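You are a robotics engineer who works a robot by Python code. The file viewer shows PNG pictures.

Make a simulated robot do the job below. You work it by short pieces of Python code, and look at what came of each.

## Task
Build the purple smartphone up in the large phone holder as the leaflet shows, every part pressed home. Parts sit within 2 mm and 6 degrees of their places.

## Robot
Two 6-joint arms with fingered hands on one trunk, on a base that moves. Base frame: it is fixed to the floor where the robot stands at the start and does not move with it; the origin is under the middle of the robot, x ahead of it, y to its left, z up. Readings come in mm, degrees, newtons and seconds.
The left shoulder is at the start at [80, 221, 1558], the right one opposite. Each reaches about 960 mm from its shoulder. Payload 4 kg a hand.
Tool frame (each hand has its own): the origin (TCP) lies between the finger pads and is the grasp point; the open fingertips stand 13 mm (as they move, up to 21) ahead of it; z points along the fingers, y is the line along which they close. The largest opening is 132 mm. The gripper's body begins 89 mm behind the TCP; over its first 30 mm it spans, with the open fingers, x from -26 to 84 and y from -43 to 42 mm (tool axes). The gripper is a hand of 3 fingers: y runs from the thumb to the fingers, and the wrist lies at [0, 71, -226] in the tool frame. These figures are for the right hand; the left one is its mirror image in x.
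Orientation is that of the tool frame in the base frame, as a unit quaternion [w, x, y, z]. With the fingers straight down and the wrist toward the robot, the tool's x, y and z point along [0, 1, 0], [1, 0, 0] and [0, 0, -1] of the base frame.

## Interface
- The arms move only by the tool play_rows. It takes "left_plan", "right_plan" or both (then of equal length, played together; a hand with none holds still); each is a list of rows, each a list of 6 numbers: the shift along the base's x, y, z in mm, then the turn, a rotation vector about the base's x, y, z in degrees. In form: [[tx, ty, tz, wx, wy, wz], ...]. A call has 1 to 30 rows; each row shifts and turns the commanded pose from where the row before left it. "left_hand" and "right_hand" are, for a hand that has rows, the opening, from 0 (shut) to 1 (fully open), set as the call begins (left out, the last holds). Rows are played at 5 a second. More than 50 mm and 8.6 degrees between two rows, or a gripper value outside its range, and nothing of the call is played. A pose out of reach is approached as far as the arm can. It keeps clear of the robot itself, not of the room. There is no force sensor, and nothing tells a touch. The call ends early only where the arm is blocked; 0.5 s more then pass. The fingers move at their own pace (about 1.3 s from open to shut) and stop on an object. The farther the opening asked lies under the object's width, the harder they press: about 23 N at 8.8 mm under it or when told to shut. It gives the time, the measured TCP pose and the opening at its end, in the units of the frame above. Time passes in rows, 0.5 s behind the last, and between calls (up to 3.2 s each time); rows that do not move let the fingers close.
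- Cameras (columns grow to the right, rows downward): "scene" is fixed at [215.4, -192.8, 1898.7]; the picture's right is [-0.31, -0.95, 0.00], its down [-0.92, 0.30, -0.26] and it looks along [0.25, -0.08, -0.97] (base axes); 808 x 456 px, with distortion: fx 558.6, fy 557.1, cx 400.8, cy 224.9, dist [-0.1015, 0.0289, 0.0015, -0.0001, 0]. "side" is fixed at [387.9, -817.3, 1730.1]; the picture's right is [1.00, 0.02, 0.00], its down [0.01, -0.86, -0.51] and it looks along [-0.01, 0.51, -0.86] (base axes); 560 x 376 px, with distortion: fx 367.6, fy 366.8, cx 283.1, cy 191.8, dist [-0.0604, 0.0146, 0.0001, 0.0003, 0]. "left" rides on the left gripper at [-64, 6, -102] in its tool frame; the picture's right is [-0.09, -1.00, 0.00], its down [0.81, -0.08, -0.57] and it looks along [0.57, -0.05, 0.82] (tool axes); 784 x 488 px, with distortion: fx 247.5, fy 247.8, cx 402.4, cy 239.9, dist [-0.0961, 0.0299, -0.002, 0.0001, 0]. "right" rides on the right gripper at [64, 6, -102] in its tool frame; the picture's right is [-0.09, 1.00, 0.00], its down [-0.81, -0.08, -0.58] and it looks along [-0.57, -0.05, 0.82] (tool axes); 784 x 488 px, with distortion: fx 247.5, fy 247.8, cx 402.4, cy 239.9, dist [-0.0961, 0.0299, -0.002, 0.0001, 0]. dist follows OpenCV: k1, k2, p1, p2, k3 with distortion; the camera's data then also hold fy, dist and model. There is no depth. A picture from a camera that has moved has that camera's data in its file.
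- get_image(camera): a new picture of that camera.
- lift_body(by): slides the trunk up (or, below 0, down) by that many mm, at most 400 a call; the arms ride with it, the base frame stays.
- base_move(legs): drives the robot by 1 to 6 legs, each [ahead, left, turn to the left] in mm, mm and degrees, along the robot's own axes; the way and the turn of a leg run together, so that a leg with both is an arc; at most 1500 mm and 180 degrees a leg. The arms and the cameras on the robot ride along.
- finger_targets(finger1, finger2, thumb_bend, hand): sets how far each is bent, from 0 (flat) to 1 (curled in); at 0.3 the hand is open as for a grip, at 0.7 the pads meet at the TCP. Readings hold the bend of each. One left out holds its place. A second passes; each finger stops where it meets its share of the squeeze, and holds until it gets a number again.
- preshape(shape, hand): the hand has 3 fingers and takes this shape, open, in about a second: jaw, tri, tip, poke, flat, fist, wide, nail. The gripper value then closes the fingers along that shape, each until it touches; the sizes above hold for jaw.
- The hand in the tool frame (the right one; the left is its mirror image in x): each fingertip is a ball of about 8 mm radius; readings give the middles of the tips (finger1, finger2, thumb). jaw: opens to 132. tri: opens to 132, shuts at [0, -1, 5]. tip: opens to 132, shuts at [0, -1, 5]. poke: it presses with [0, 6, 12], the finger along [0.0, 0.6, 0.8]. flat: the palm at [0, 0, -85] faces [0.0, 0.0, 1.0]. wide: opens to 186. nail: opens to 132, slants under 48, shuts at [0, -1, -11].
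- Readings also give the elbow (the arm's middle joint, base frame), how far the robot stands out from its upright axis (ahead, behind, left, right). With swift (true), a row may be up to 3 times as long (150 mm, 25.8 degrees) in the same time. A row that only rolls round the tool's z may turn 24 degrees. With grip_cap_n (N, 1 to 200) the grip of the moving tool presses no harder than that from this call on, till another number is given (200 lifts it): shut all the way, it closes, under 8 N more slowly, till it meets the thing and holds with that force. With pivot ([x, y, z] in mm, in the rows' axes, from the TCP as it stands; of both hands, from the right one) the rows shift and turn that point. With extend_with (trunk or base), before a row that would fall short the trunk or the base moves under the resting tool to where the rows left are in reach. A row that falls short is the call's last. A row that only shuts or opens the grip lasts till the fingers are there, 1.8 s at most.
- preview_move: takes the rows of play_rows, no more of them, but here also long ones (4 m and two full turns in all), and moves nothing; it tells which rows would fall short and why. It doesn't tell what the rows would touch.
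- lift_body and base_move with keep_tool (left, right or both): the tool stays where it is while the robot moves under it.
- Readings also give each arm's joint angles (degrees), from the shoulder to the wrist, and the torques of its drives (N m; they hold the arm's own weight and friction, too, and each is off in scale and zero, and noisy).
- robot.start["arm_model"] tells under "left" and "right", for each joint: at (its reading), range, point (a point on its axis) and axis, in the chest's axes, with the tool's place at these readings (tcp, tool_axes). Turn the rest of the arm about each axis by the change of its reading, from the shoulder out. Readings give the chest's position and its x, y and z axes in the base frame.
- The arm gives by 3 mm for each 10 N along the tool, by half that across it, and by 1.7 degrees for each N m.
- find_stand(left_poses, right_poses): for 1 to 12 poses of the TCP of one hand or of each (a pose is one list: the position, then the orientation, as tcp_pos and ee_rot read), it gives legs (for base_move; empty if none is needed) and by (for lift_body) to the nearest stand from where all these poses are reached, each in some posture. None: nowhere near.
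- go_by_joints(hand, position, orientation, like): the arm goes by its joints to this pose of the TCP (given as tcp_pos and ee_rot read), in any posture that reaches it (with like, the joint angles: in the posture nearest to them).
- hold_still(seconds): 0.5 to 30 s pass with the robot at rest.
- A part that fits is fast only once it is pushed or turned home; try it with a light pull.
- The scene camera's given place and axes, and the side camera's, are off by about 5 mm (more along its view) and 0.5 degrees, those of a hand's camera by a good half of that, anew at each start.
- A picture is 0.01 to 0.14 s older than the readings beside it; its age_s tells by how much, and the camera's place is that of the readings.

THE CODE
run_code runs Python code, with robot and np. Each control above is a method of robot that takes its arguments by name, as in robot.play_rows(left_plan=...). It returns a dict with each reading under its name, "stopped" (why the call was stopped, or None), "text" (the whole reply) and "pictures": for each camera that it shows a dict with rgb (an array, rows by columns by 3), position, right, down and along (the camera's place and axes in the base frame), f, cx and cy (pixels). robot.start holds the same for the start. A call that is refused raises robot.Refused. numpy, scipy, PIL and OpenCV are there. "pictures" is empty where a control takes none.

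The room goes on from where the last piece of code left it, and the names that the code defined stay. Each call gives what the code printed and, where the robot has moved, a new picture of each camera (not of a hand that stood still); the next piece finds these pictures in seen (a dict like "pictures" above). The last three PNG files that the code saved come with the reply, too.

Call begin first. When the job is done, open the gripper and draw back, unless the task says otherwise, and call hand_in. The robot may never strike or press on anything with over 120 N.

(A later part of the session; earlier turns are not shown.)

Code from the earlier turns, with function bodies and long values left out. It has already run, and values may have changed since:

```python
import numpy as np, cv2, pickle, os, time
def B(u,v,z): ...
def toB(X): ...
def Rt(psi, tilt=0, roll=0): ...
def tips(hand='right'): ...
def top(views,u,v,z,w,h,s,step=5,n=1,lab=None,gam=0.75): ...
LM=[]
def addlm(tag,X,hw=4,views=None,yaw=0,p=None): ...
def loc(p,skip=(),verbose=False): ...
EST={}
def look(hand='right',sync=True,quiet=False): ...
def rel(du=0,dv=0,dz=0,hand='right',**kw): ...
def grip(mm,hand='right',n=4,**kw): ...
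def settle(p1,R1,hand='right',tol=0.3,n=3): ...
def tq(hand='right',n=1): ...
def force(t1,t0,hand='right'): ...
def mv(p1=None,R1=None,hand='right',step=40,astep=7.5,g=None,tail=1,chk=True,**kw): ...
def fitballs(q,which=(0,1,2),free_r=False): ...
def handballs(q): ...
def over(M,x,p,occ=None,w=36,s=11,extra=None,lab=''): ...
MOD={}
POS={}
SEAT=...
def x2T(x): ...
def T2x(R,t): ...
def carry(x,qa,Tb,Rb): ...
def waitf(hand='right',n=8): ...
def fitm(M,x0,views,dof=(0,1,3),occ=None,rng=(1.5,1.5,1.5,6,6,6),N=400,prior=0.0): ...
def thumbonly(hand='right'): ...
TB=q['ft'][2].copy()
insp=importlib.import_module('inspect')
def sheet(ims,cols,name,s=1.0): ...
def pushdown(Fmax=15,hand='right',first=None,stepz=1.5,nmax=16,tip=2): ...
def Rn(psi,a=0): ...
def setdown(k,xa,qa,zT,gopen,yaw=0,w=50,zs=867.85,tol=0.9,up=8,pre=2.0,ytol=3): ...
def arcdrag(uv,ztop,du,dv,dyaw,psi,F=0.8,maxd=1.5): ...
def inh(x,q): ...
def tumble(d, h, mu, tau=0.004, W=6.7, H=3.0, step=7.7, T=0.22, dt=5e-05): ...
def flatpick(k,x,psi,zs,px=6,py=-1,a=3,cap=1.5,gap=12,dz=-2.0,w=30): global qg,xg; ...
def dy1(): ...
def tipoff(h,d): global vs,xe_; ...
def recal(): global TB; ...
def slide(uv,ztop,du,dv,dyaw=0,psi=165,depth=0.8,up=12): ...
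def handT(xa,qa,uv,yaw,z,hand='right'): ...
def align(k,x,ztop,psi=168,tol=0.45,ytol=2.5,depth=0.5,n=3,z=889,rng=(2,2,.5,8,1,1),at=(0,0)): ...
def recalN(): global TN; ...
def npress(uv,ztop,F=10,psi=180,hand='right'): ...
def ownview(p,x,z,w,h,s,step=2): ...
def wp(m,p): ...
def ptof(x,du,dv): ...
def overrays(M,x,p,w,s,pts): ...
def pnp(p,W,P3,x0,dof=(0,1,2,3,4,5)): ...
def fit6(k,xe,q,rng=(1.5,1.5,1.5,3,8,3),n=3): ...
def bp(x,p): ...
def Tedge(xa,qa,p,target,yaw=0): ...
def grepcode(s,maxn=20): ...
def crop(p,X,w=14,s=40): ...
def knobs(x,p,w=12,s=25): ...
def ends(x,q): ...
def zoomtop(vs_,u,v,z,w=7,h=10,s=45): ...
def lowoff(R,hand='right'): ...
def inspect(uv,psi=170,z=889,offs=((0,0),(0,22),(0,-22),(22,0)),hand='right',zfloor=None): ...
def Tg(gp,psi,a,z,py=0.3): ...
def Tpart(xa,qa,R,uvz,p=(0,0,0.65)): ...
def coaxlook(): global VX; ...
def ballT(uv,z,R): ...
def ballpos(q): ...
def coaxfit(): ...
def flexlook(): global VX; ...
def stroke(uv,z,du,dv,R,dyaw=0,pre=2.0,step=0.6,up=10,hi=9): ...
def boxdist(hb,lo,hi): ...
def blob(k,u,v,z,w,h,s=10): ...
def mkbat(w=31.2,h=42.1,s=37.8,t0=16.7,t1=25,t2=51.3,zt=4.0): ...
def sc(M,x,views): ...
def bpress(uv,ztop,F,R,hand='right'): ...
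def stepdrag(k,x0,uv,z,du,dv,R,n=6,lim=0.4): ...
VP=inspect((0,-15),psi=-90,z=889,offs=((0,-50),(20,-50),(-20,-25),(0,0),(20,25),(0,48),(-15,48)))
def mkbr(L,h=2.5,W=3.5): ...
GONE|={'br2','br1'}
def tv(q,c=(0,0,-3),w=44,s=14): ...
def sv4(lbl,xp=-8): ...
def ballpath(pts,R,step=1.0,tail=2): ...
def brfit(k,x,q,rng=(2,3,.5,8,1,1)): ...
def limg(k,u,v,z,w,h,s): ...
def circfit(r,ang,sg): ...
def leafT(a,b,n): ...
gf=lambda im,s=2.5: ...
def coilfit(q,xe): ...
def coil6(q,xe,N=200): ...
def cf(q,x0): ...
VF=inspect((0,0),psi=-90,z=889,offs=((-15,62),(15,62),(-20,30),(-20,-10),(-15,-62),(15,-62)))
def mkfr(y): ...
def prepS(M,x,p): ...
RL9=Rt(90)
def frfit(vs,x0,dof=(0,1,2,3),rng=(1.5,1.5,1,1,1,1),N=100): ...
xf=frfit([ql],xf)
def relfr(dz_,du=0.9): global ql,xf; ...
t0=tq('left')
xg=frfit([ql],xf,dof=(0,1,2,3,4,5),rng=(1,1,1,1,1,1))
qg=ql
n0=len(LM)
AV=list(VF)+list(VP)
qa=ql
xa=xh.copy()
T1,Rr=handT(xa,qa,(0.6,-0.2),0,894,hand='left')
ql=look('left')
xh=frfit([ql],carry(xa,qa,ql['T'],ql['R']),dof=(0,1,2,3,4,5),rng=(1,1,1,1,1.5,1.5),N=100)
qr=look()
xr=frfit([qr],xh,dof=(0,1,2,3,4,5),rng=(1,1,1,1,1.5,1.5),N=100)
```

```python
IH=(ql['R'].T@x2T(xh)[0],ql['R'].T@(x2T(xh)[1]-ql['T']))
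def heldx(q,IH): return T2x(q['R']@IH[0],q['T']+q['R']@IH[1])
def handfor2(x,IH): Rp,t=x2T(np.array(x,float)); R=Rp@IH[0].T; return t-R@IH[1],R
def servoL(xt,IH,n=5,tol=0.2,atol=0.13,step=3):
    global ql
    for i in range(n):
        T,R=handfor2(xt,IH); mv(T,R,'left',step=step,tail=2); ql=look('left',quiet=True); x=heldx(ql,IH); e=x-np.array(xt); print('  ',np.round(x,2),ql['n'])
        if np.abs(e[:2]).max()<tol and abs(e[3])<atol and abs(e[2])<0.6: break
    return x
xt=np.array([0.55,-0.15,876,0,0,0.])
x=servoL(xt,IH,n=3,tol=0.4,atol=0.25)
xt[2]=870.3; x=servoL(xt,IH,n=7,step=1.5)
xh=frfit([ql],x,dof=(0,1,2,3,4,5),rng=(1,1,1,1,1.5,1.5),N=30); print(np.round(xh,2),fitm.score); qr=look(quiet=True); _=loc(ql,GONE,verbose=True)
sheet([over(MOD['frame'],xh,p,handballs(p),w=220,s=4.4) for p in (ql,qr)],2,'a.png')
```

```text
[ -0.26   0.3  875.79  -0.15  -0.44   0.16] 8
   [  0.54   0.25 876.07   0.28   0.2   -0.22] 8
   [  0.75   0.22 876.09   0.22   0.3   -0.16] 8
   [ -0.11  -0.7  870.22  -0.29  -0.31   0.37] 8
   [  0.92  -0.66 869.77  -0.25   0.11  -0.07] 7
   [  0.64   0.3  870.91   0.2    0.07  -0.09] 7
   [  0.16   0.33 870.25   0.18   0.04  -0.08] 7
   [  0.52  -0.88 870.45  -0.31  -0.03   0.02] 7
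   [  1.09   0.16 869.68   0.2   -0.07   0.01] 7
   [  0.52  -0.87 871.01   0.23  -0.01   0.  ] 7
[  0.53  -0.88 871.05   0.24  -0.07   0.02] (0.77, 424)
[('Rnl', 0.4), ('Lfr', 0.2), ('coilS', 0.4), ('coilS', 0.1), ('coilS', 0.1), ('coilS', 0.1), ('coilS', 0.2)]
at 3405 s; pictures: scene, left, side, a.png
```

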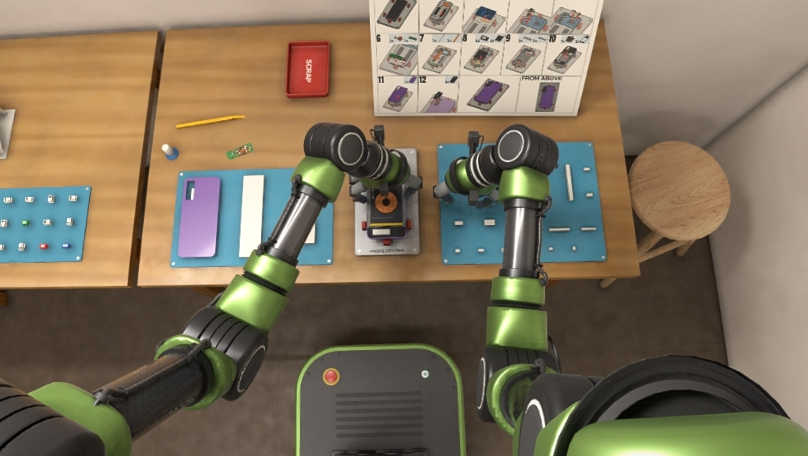

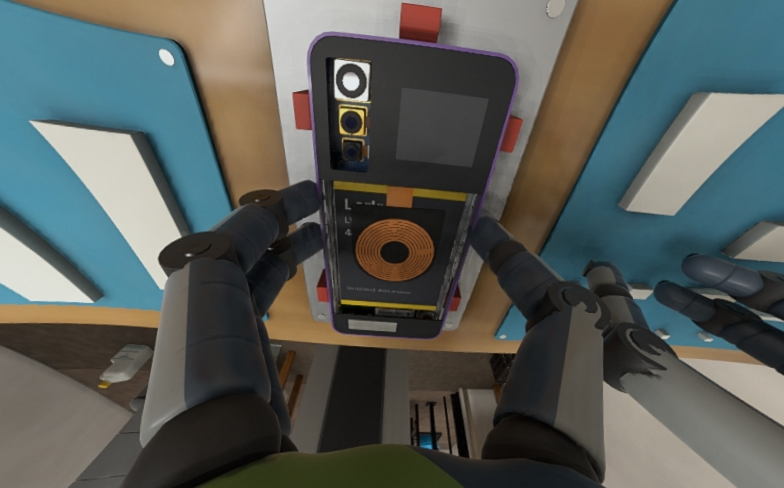

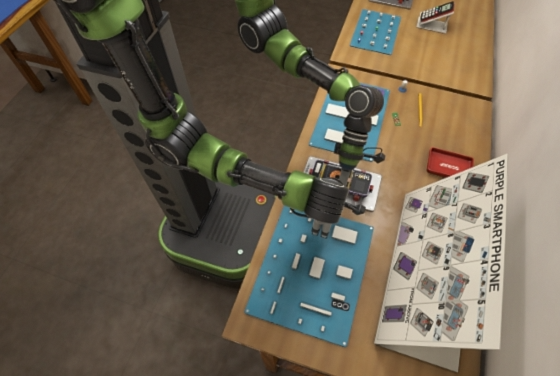

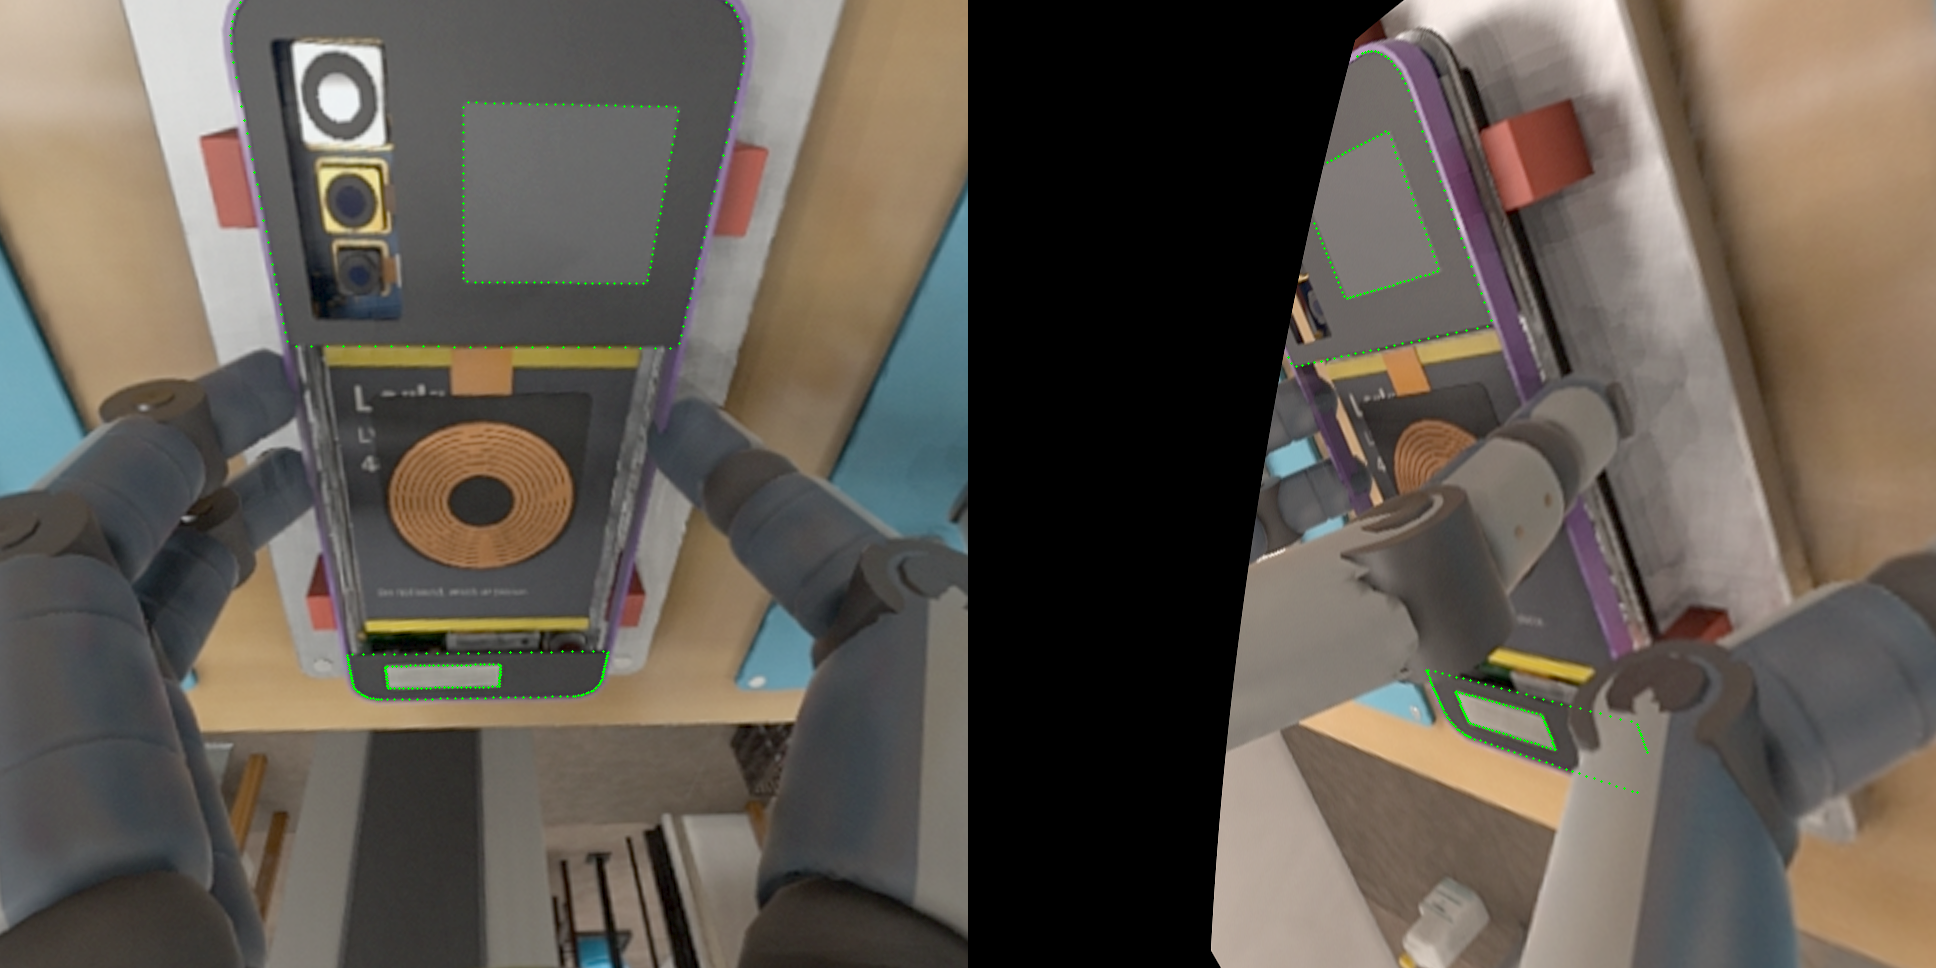

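```python
import time
ql=look('left'); qr=look('right')
print(np.round(heldx(ql,IH),2), xt)
x=heldx(ql,IH)
r=frfit([ql,qr],x); print(r)
from PIL import Image
Image.fromarray(ql['rgb']).save('/tmp/a.png'); Image.fromarray(qr['rgb']).save('/tmp/b.png')
```

```text
look l 1752 T [  0.5    7.06 878.12] dev [0.01 0.01 0.03] rot [-0.03  0.01  0.  ] n 8 sz 0.11
look r 1753 T [150.17 -11.38 883.53] dev [ 0.01 -0.    0.  ] rot [-0.  0. -0.] n 5 sz 0.11
[  0.53  -0.87 871.04   0.23  -0.04   0.01] [  0.55  -0.15 870.3    0.     0.     0.  ]
[  0.57  -0.98 870.96   0.17  -0.04   0.01]
at 3405 s; pictures: a.png, b.png
```

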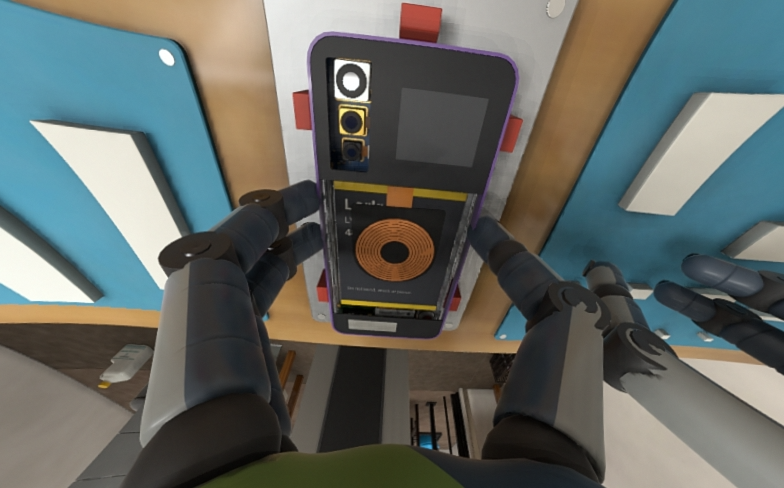

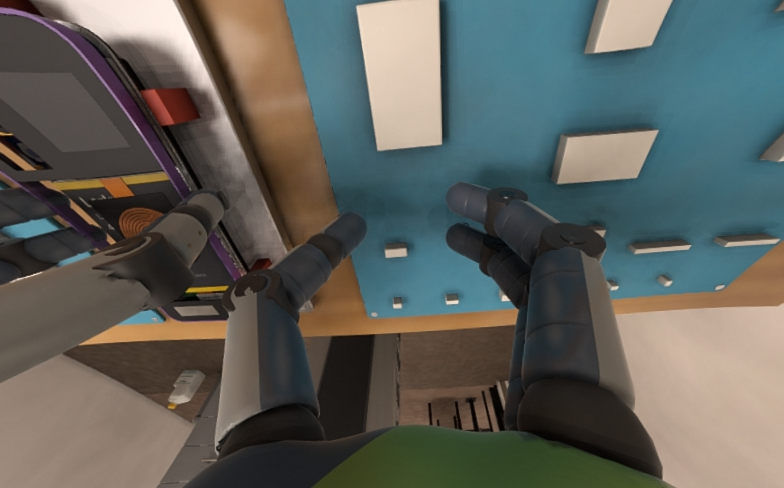

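```python
def nudgeL(du=0,dv=0,dz=0,dy=0,tail=2,pr=True):
    global ql
    T,R=EST['left']; x=T2x(R@IH[0],T+R@IH[1]); x=np.array(x); x[:3]+=[du,dv,dz]; x[3]+=dy
    T,R=handfor2(x,IH); mv(T,R,'left',step=3,tail=tail); ql=look('left',quiet=True); x=heldx(ql,IH)
    if pr: print(np.round(x,2),'F',np.round(force(tq('left'),t0L,'left'),1),'gap',ql['gap'])
    return x
t0L=tq('left')
x=nudgeL(0,0.45,-1.0,-0.12)
x=nudgeL(0,0,-0.8,0)
```

```text
[  0.7    0.17 869.29  -0.37  -0.16   0.09] F [-0.3 -0.3  1.2] gap 71.1
[  0.65   0.11 868.89  -0.37  -0.16   0.09] F [-0.9 -0.5  1.3] gap 71.1
at 3407 s; pictures: scene, side
```

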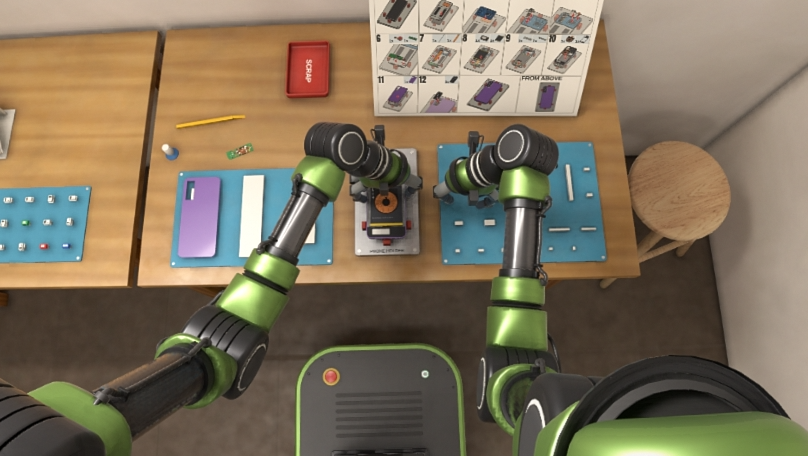

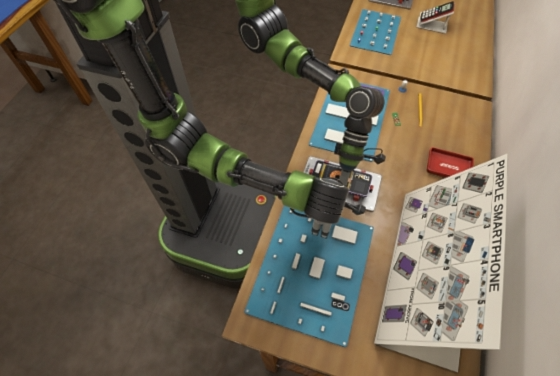

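```python
for i in range(5):
    if abs(x[3])<0.1: break
    x=nudgeL(0,0,0,0.1 if x[3]<0 else -0.1)
qr=look('right',quiet=True); print(np.round(frfit([ql,qr],x),2),fitm.score)
```

```text
[  0.67   0.1  868.9   -0.38  -0.16   0.09] F [-0.6 -0.4  1.1] gap 71.1
[  0.2    0.05 869.14   0.19  -0.15   0.11] F [-0.4 -0.7  1.2] gap 71.1
[  0.18   0.05 869.16   0.2   -0.15   0.12] F [-1.  -0.5  1.4] gap 71.1
[  0.62   0.08 868.56  -0.31  -0.29   0.15] F [-1.  -0.6  0.7] gap 71.1
[  0.58   0.01 868.46  -0.32  -0.28   0.17] F [-0.6 -0.5  0.6] gap 71.1
[  0.58  -0.   868.4   -0.3   -0.28   0.17] (0.71, 758)
at 3410 s; pictures: scene, side
```

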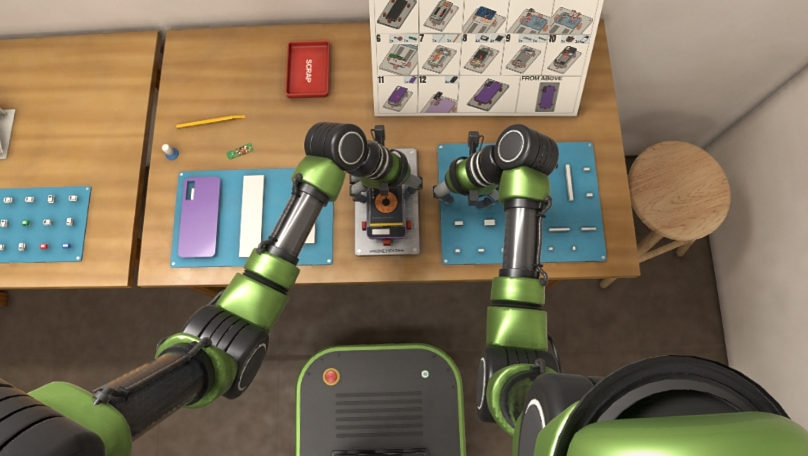

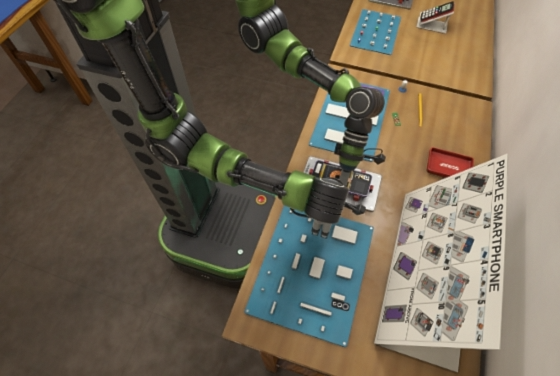

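```python
x=nudgeL(0.2,0,0.4,-0.2)
for i in range(4):
    x=nudgeL(0,0,0,0.08)
    if x[3]>-0.2: break
print(POS.get('chassis'),SEAT.get('chassis'))
```

```text
[  0.58  -0.01 868.48  -0.31  -0.28   0.16] F [-1.1 -0.5  1.6] gap 71.1
[  0.55  -0.03 868.44  -0.32  -0.28   0.17] F [-0.6 -0.4  1. ] gap 71.1
[  0.58  -0.   868.49  -0.31  -0.29   0.16] F [-0.7 -0.5  1. ] gap 71.1
[  0.03  -0.07 868.75  -0.34  -0.23   0.12] F [-1.2 -0.7  2.1] gap 71.1
[  0.05  -0.07 868.73  -0.33  -0.23   0.12] F [-1.2 -0.6  1.7] gap 71.1
None None
at 3414 s; pictures: scene, side
```

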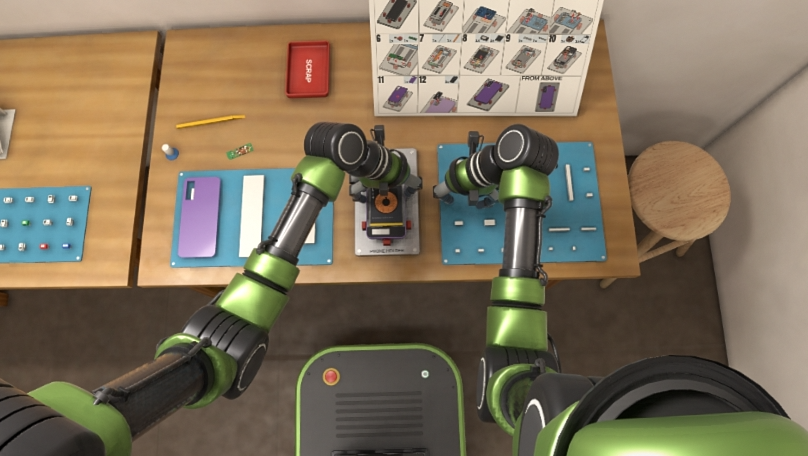

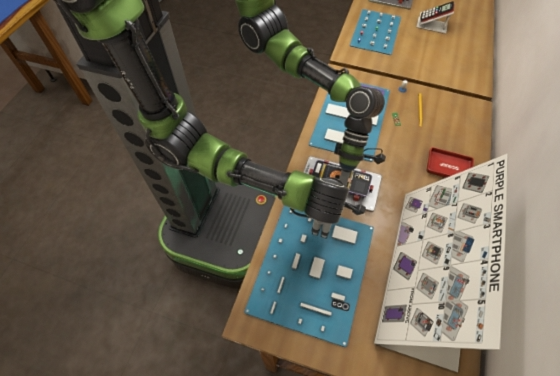

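```python
for i in range(4):
    x=nudgeL(0.1 if x[0]<0.35 else 0,0,0,0.08)
    if x[3]>-0.2: break
```

```text
[  0.61  -0.07 869.01   0.21  -0.33   0.15] F [-0.9 -0.4  1.4] gap 71.1
at 3414 s; pictures: scene, side
```

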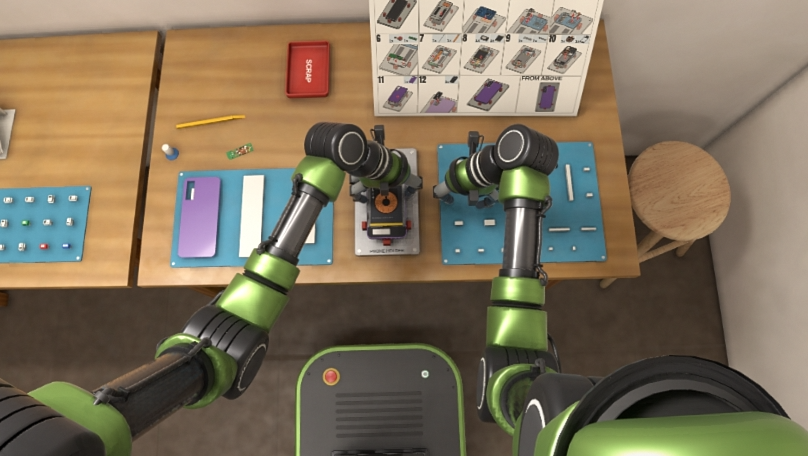

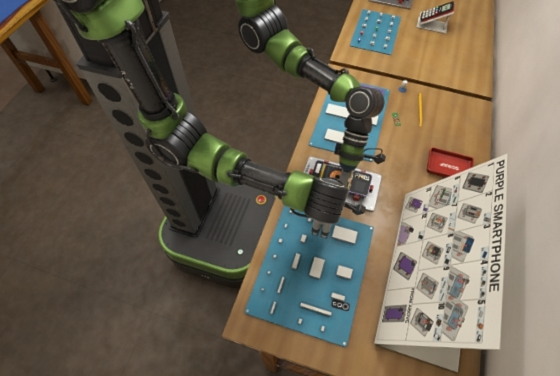

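```python
for i in range(4):
    x=nudgeL(0,0,-0.7,0)
qr=look('right',quiet=True); xf=frfit([ql,qr],x,dof=(0,1,2,3,4,5)); print(np.round(xf,2),fitm.score)
Image.fromarray(ql['rgb']).save('/tmp/a.png'); Image.fromarray(qr['rgb'][0:350,0:330]).resize((990,1050),Image.LANCZOS).save('/tmp/b.png')
```

```text
[  0.6   -0.12 869.01   0.19  -0.34   0.14] F [-1.  -0.7  1.8] gap 71.1
[  0.57  -0.16 867.78   0.18  -0.35   0.22] F [-1.4 -1.1  2.2] gap 71.0
[  0.36  -0.07 867.21   0.16  -0.31   0.18] F [-1.3 -0.6  2.3] gap 71.0
[  0.59  -0.12 866.59   0.2   -0.36   0.18] F [-1.4 -0.5  1.5] gap 70.8
[  0.59  -0.16 866.62   0.2   -0.05   0.09] (0.72, 761)
at 3417 s; pictures: scene, side, a.png, b.png
```

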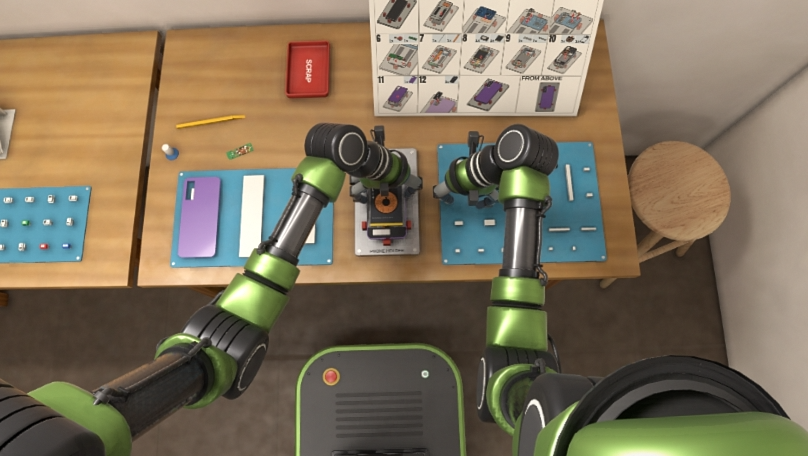

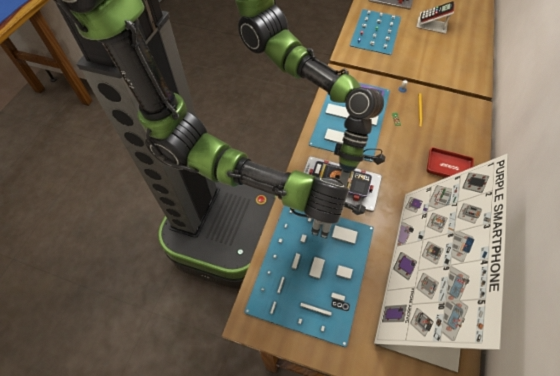

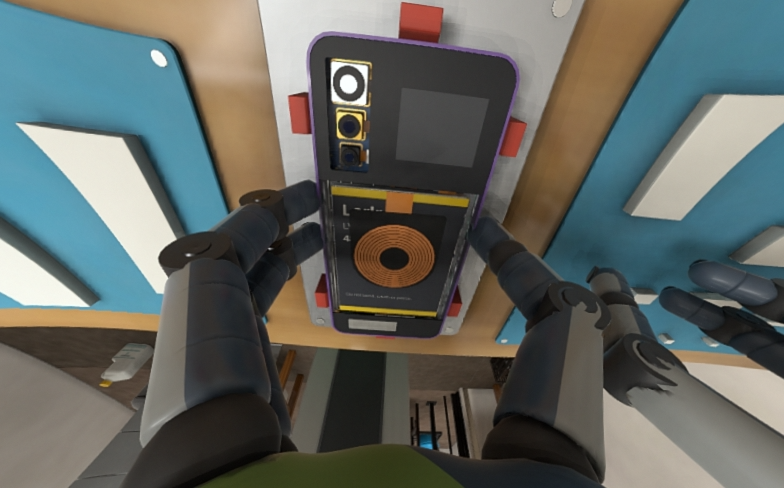

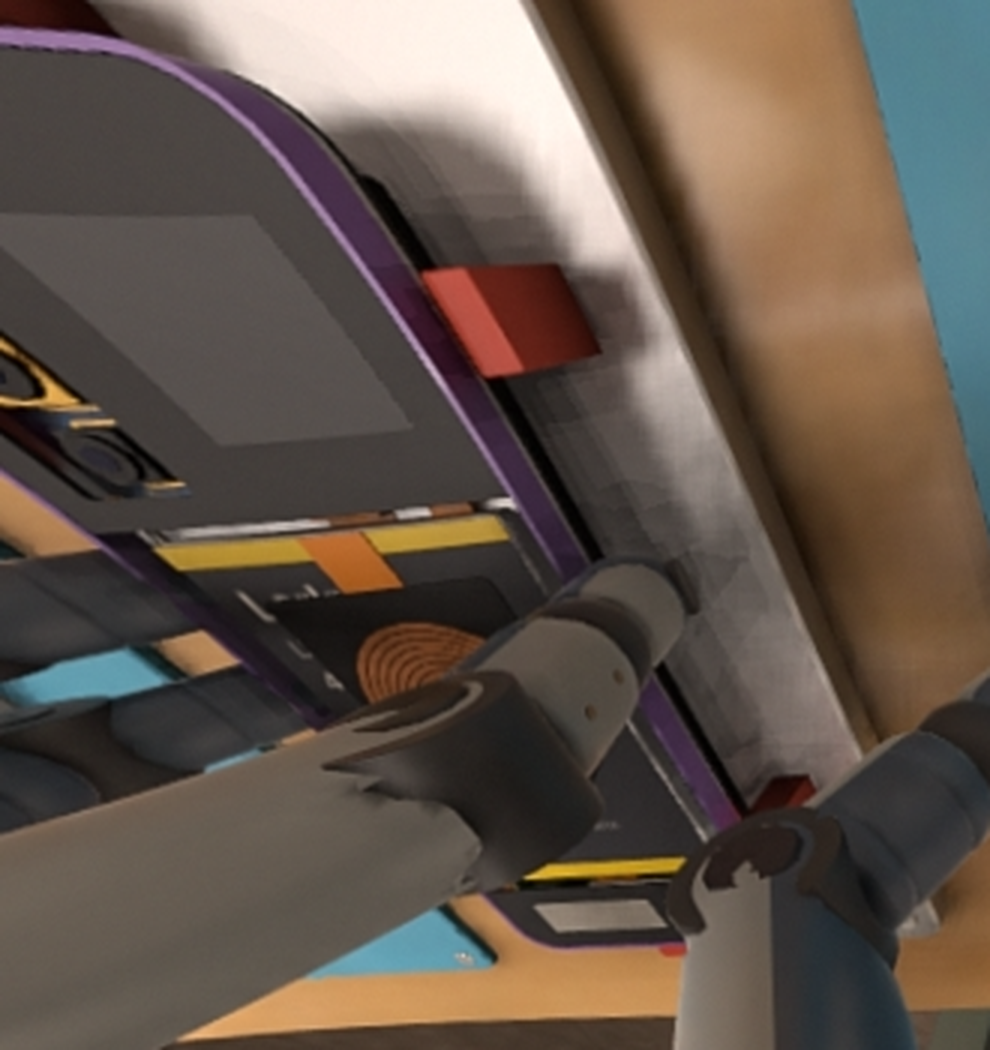

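```python
for i in range(3):
    x=nudgeL(0,0,-0.6,0)
    qr=look('right',quiet=True); xf=frfit([ql,qr],x,dof=(0,1,2,3,4,5)); print('   fit',np.round(xf,2),fitm.score)
    if force(tq('left'),t0L,'left')[2]>6: break
Image.fromarray(qr['rgb'][0:350,0:330]).resize((990,1050),Image.LANCZOS).save('/tmp/b.png')
```

```text
[  0.64  -0.08 866.61   0.2   -0.36   0.18] F [-1.3 -0.6  1.9] gap 70.8
   fit [  0.63  -0.13 866.63   0.2   -0.05   0.08] (0.72, 761)
[  0.62  -0.12 866.34   0.19  -0.36   0.19] F [-1.9 -0.9  3.8] gap 70.7
   fit [  0.61  -0.14 866.61   0.17  -0.06   0.13] (0.72, 761)
[  0.75   0.1  865.98   0.19  -0.24   0.21] F [-1.9 -0.3  4. ] gap 70.3
   fit [  0.53   0.13 866.79   0.15   0.02   0.19] (0.72, 760)
at 3419 s; pictures: scene, side, b.png
```

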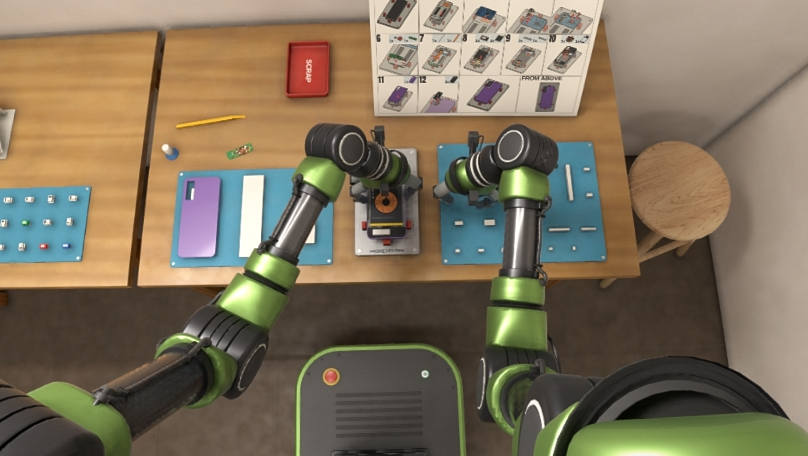

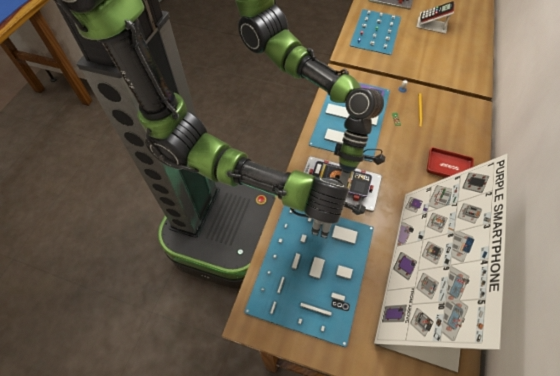

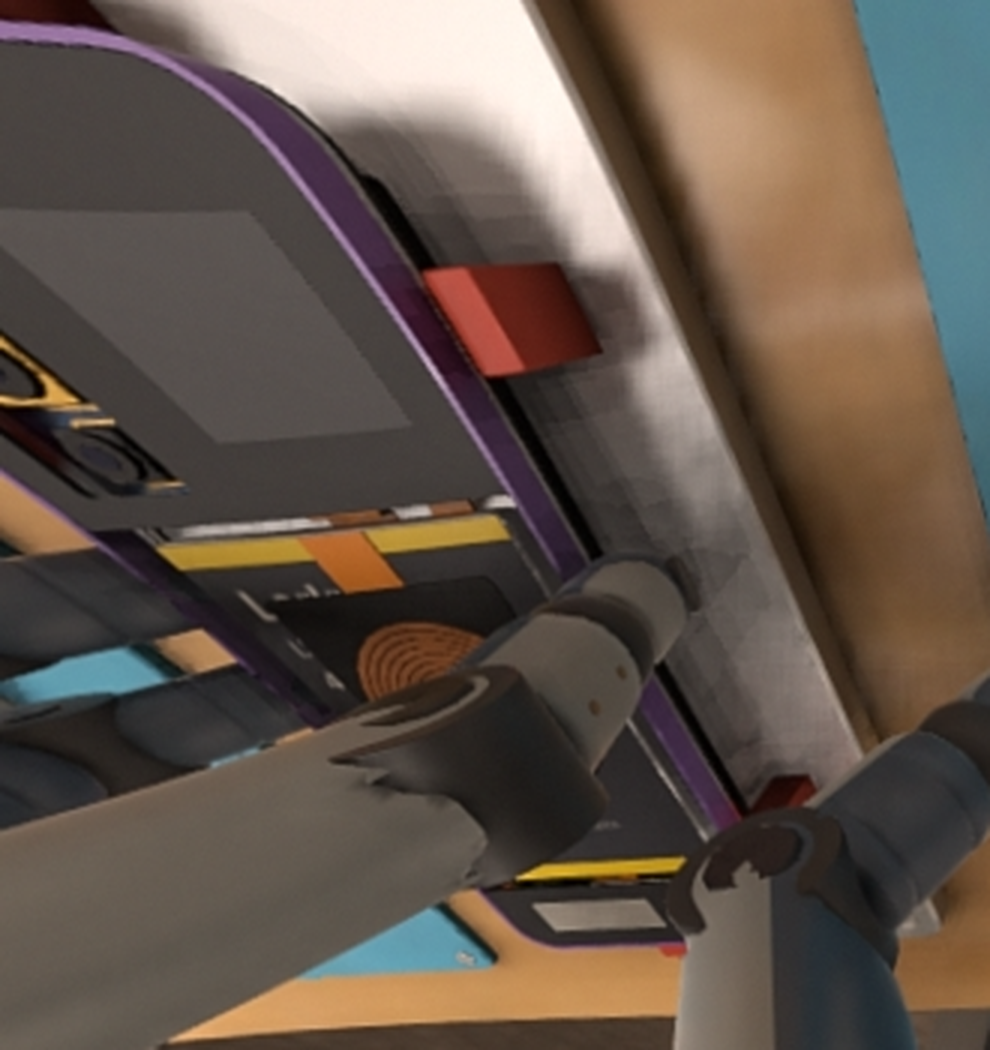

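```python
rel(0,0,0.6,'left',step=3)
grip(86,'left',n=6)
ql=look('left'); qr=look('right',quiet=True); xf=frfit([ql,qr],xf,dof=(0,1,2,3,4,5)); print('   fit',np.round(xf,2),fitm.score)
rel(0,0,30,'left',step=10)
ql=look('left'); qr=look('right',quiet=True); xf=frfit([ql,qr],xf,dof=(0,1,2,3,4,5)); print('   fit',np.round(xf,2),fitm.score)
Image.fromarray(ql['rgb']).save('/tmp/a.png'); Image.fromarray(qr['rgb'][0:350,0:330]).resize((990,1050),Image.LANCZOS).save('/tmp/b.png')
```

```text
look l 1779 T [  0.44   7.77 872.02] dev [-0.31 -0.29 -1.61] rot [-0.05 -0.04 -0.  ] n 7 sz 0.10
   fit [  0.49   0.15 866.71   0.17  -0.     0.14] (0.72, 761)
look l 1781 T [  0.77   7.51 901.81] dev [ 0.33 -0.25 -0.21] rot [ 0.01 -0.   -0.01] n 7 sz 0.15
   fit [  0.54   0.07 866.69   0.17  -0.07   0.07] (0.73, 760)
at 3423 s; pictures: scene, left, side, a.png, b.png
```

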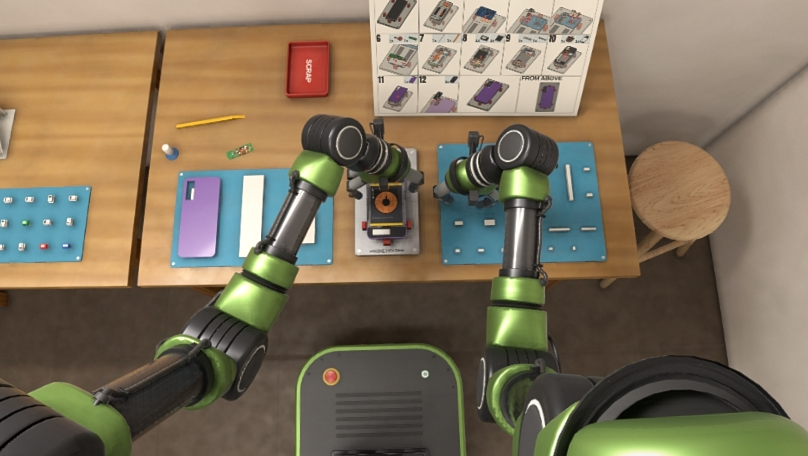

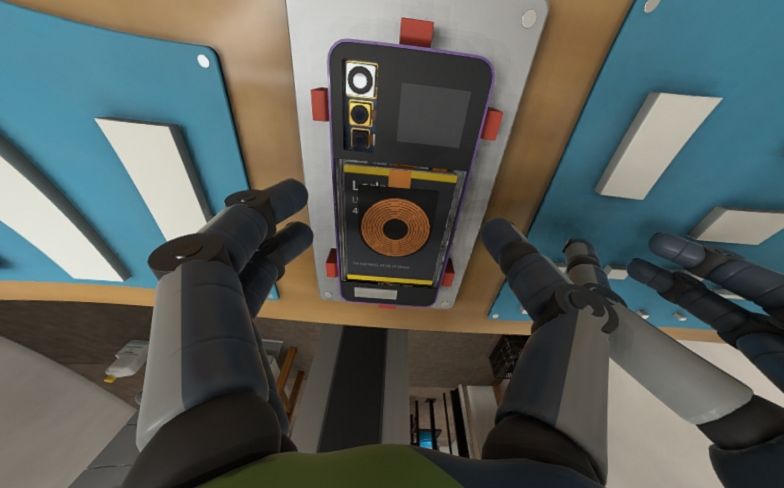

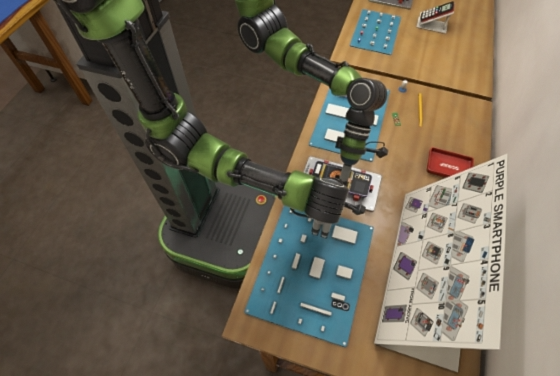

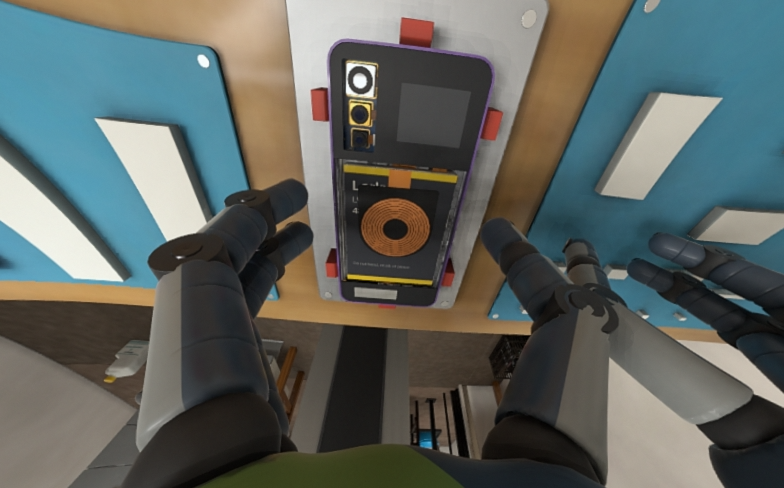

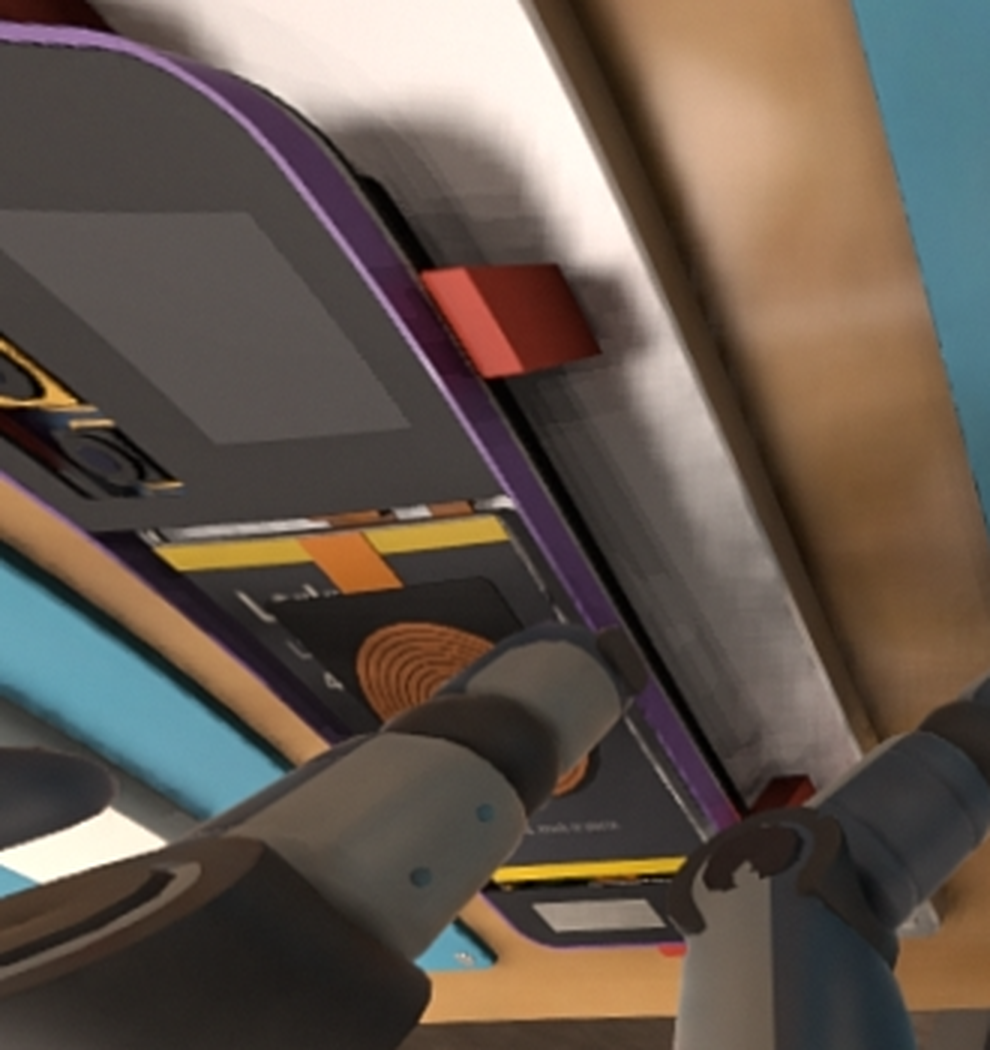

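```python
POS['frame']=xf.copy(); SEAT['frame']=np.array([0.55,-0.15,866.8,0,0,0])
for m in MOD['frame']: print(np.round(m['P'].min(0),1),np.round(m['P'].max(0),1))
mv(B(-200,10,915),RL9,'left',step=30); ql=look('left')
rel(0,0,15,step=10); 
thumbonly(); _=recal()
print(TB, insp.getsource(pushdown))
```

```text
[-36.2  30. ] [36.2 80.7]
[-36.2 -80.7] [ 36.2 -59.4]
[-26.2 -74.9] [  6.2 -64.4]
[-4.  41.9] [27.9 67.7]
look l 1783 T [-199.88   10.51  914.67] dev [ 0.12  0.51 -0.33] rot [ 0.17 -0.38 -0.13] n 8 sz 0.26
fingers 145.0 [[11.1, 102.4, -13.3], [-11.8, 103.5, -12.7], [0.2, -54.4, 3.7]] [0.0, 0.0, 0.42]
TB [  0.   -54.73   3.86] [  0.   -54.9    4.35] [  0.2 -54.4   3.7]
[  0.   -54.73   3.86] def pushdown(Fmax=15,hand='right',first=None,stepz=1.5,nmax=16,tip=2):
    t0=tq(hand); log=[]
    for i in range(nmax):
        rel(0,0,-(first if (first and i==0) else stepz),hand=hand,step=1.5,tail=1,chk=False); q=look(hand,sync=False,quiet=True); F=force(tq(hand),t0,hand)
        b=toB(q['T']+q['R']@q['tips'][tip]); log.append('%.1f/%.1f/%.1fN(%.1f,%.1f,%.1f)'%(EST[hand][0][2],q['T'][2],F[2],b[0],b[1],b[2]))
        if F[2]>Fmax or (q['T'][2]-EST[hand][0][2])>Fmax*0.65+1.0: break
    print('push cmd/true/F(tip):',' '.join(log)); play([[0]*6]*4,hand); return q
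at 3429 s; pictures: scene, right, left, side
```

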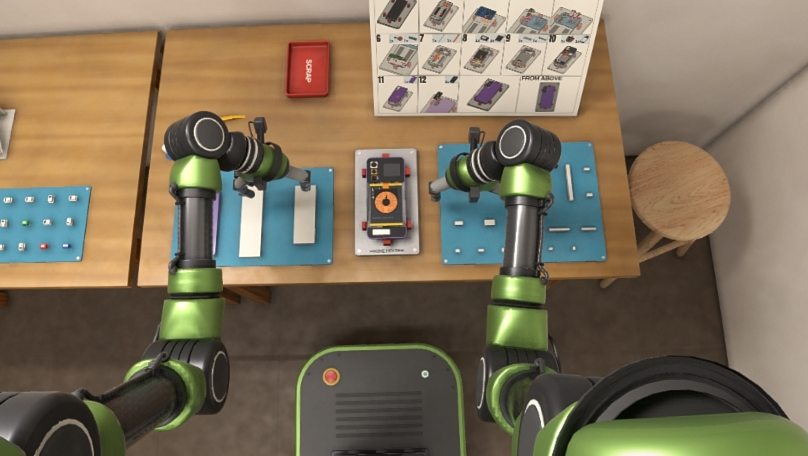

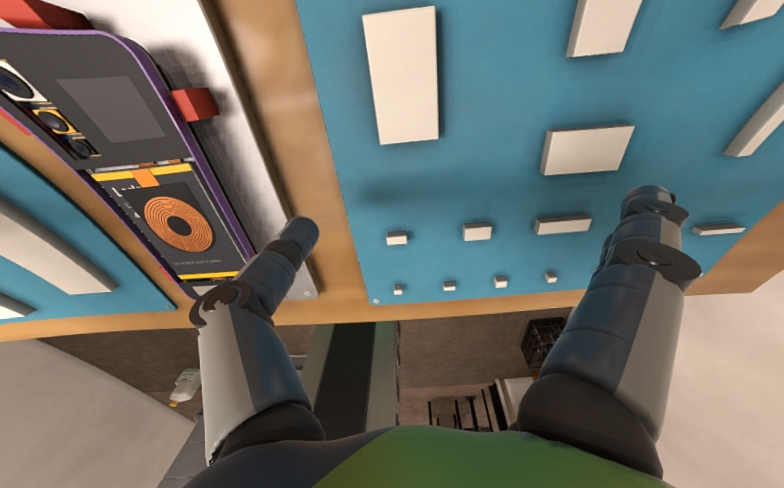

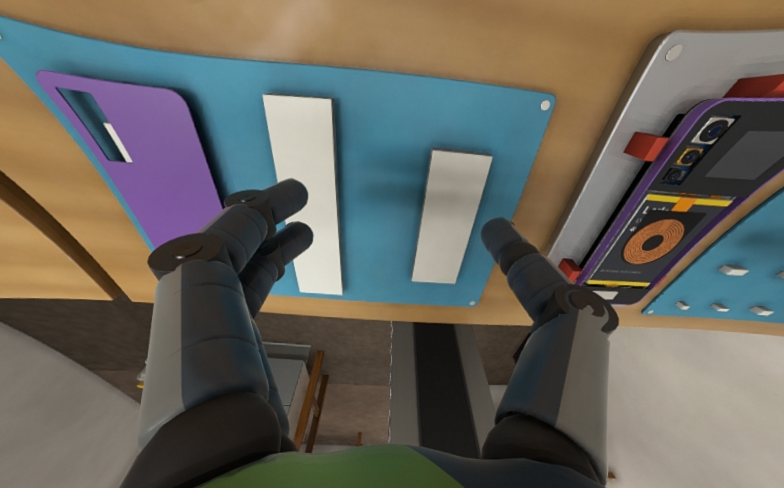

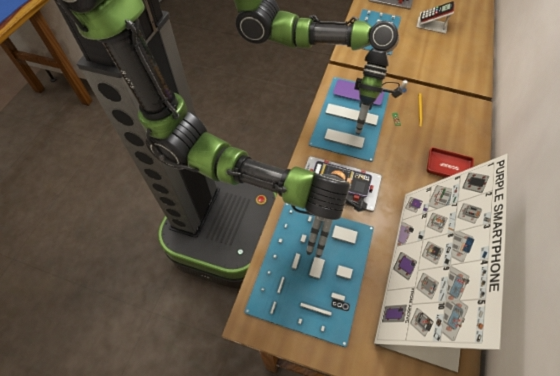

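```python
R6=Rn(-90,6)
q=bpress((2,38),872.3,24,R6)
print(np.round(fitm(MOD['frame'],POS['frame'],[look(quiet=True)],occ='own',rng=(1,1,1,1,1,1),N=40),2),fitm.score)
q=bpress((2,-68),872.3,24,R6)
print(np.round(fitm(MOD['frame'],POS['frame'],[look(quiet=True)],occ='own',rng=(1,1,1,1,1,1),N=40),2),fitm.score)
```

```text
push cmd/true/F(tip): 878.5/879.7/1.3N(2.6,37.3,881.7) 877.0/878.5/2.0N(2.5,37.4,880.6) 875.5/877.8/3.6N(1.5,37.1,880.2) 874.0/878.1/8.0N(2.9,37.9,881.4) 872.5/879.4/14.8N(2.6,37.9,879.7) 871.0/876.4/12.4N(1.6,37.4,881.0) 869.5/876.3/13.8N(1.6,37.4,881.0) 868.0/875.9/17.0N(1.7,37.4,881.0) 866.5/875.3/19.6N(1.9,37.4,880.6) 865.0/874.8/21.9N(1.6,38.5,879.4) 863.5/874.4/24.7N(1.6,38.5,879.3)
[  0.48   0.1  866.69   0.13  -0.07   0.07] (0.76, 416)
push cmd/true/F(tip): 878.2/879.3/1.9N(4.9,-68.1,880.6) 876.7/878.9/3.6N(4.7,-68.3,880.2) 875.2/878.3/6.2N(4.5,-68.3,879.8) 873.7/878.0/8.4N(4.7,-68.3,879.7) 872.2/877.7/10.7N(3.1,-67.9,880.2) 870.7/877.1/13.0N(4.4,-67.6,880.1) 869.2/876.4/16.1N(4.7,-67.5,879.8) 867.7/876.1/18.9N(4.3,-67.6,879.7) 866.2/875.8/20.1N(4.6,-67.6,879.6) 864.7/875.3/22.8N(5.0,-67.6,879.4) 863.2/875.0/24.7N(4.7,-67.6,879.3)
[  0.94   0.05 866.69  -0.17  -0.07   0.07] (0.9, 164)
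at 3458 s; pictures: scene, right, side
```

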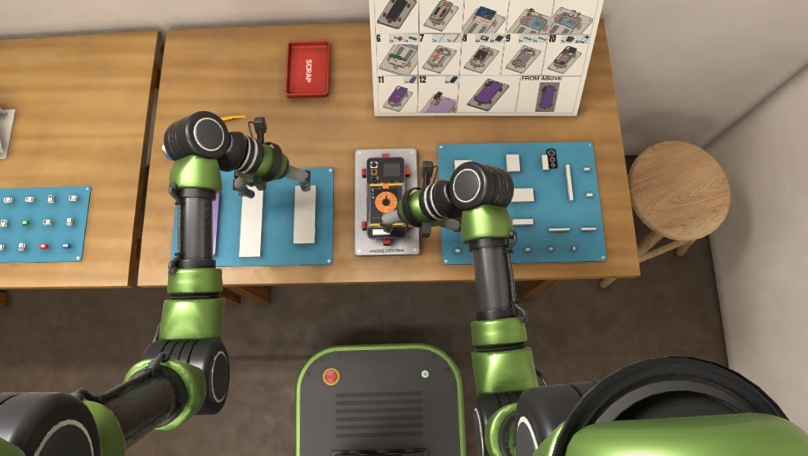

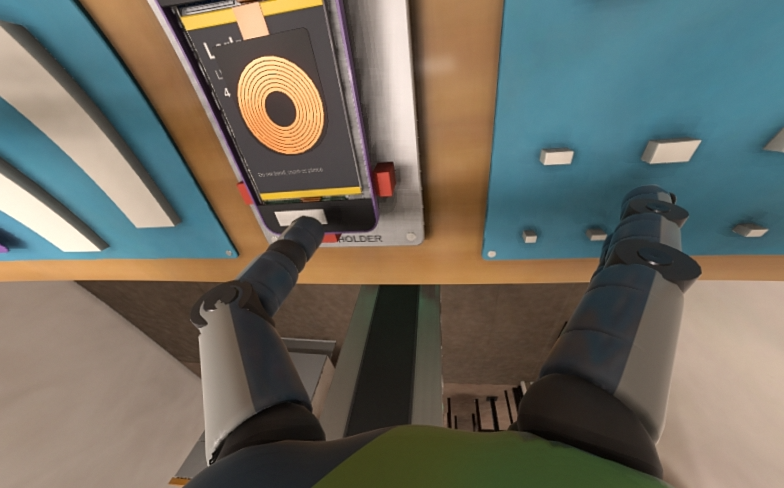

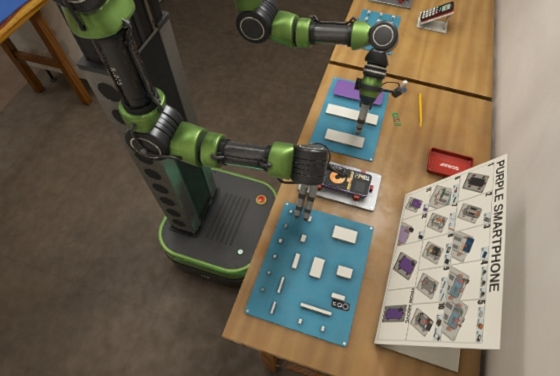

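```python
rel(0,0,8,step=8); mv(B(160,-10,900),Rt(-90),step=30); qr=look()
xF=np.array([0.52,0.05,866.7,0.1,0,0]); T,R=handfor2(xF,IH)
mv(T+[0,0,30],R,'left',step=30,tail=2); ql=look('left')
mv(T+[0,0,8],R,'left',step=8,tail=2); ql=look('left',quiet=True)
q=settle(T,R,'left',tol=0.5)
grip(0,'left',n=10,grip_cap_n=2.5); waitf('left')
ql=look('left'); qr=look(quiet=True); t0L=tq('left'); print(np.round(frfit([ql,qr],xF),2),fitm.score,ql['gap'])
for i in range(3):
    rel(0,0,1.0,'left',step=0.5,tail=2); ql=look('left',sync=False,quiet=True); qr=look(quiet=True); xx=frfit([ql,qr],xF)
    print(np.round(toB(ql['T']),2),np.round(xx,2),fitm.score,ql['gap'],np.round(force(tq('left'),t0L,'left'),1))
    if xx[2]>867.6: break
```

```text
look r 1815 T [159.95  -9.95 900.66] dev [-0.05  0.05  0.66] rot [ 0.33  0.21 -0.2 ] n 7 sz 0.23
look l 1816 T [  1.17   8.13 904.36] dev [0.66 0.16 0.57] rot [-0.01  0.37 -0.06] n 10 sz 0.11
settle l 1820 T [  1.13   8.61 874.  ] err [0.62 0.64 0.21] rot [ 0.35 -0.15 -0.06] n 8 it 2
jaw 72.4 [[-12.7, 43.2, 5.0], [12.0, 44.4, 5.6], [0.1, -44.9, 4.3]] [0.48, 0.48, 0.48]
look l 1821 T [  0.68   8.44 874.17] dev [-0.45 -0.18  0.17] rot [-0.01 -0.01 -0.02] n 7 sz 0.11
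[  0.48   0.21 866.71   0.16   0.     0.  ] (0.69, 767) 72.4
[  0.89   8.35 874.69] [  0.49   0.17 866.7    0.14   0.     0.  ] (0.69, 767) 72.2 [-1.4  0.  -1.1]
[  1.11   8.31 875.02] [  0.48   0.16 866.7    0.09   0.     0.  ] (0.69, 767) 72.2 [-1.8  0.  -1.6]
[  0.84   8.38 875.48] [  0.49   0.24 866.72   0.14   0.     0.  ] (0.69, 767) 72.2 [-0.2 -0.1 -2.6]
at 3472 s; pictures: scene, right, left, side
```

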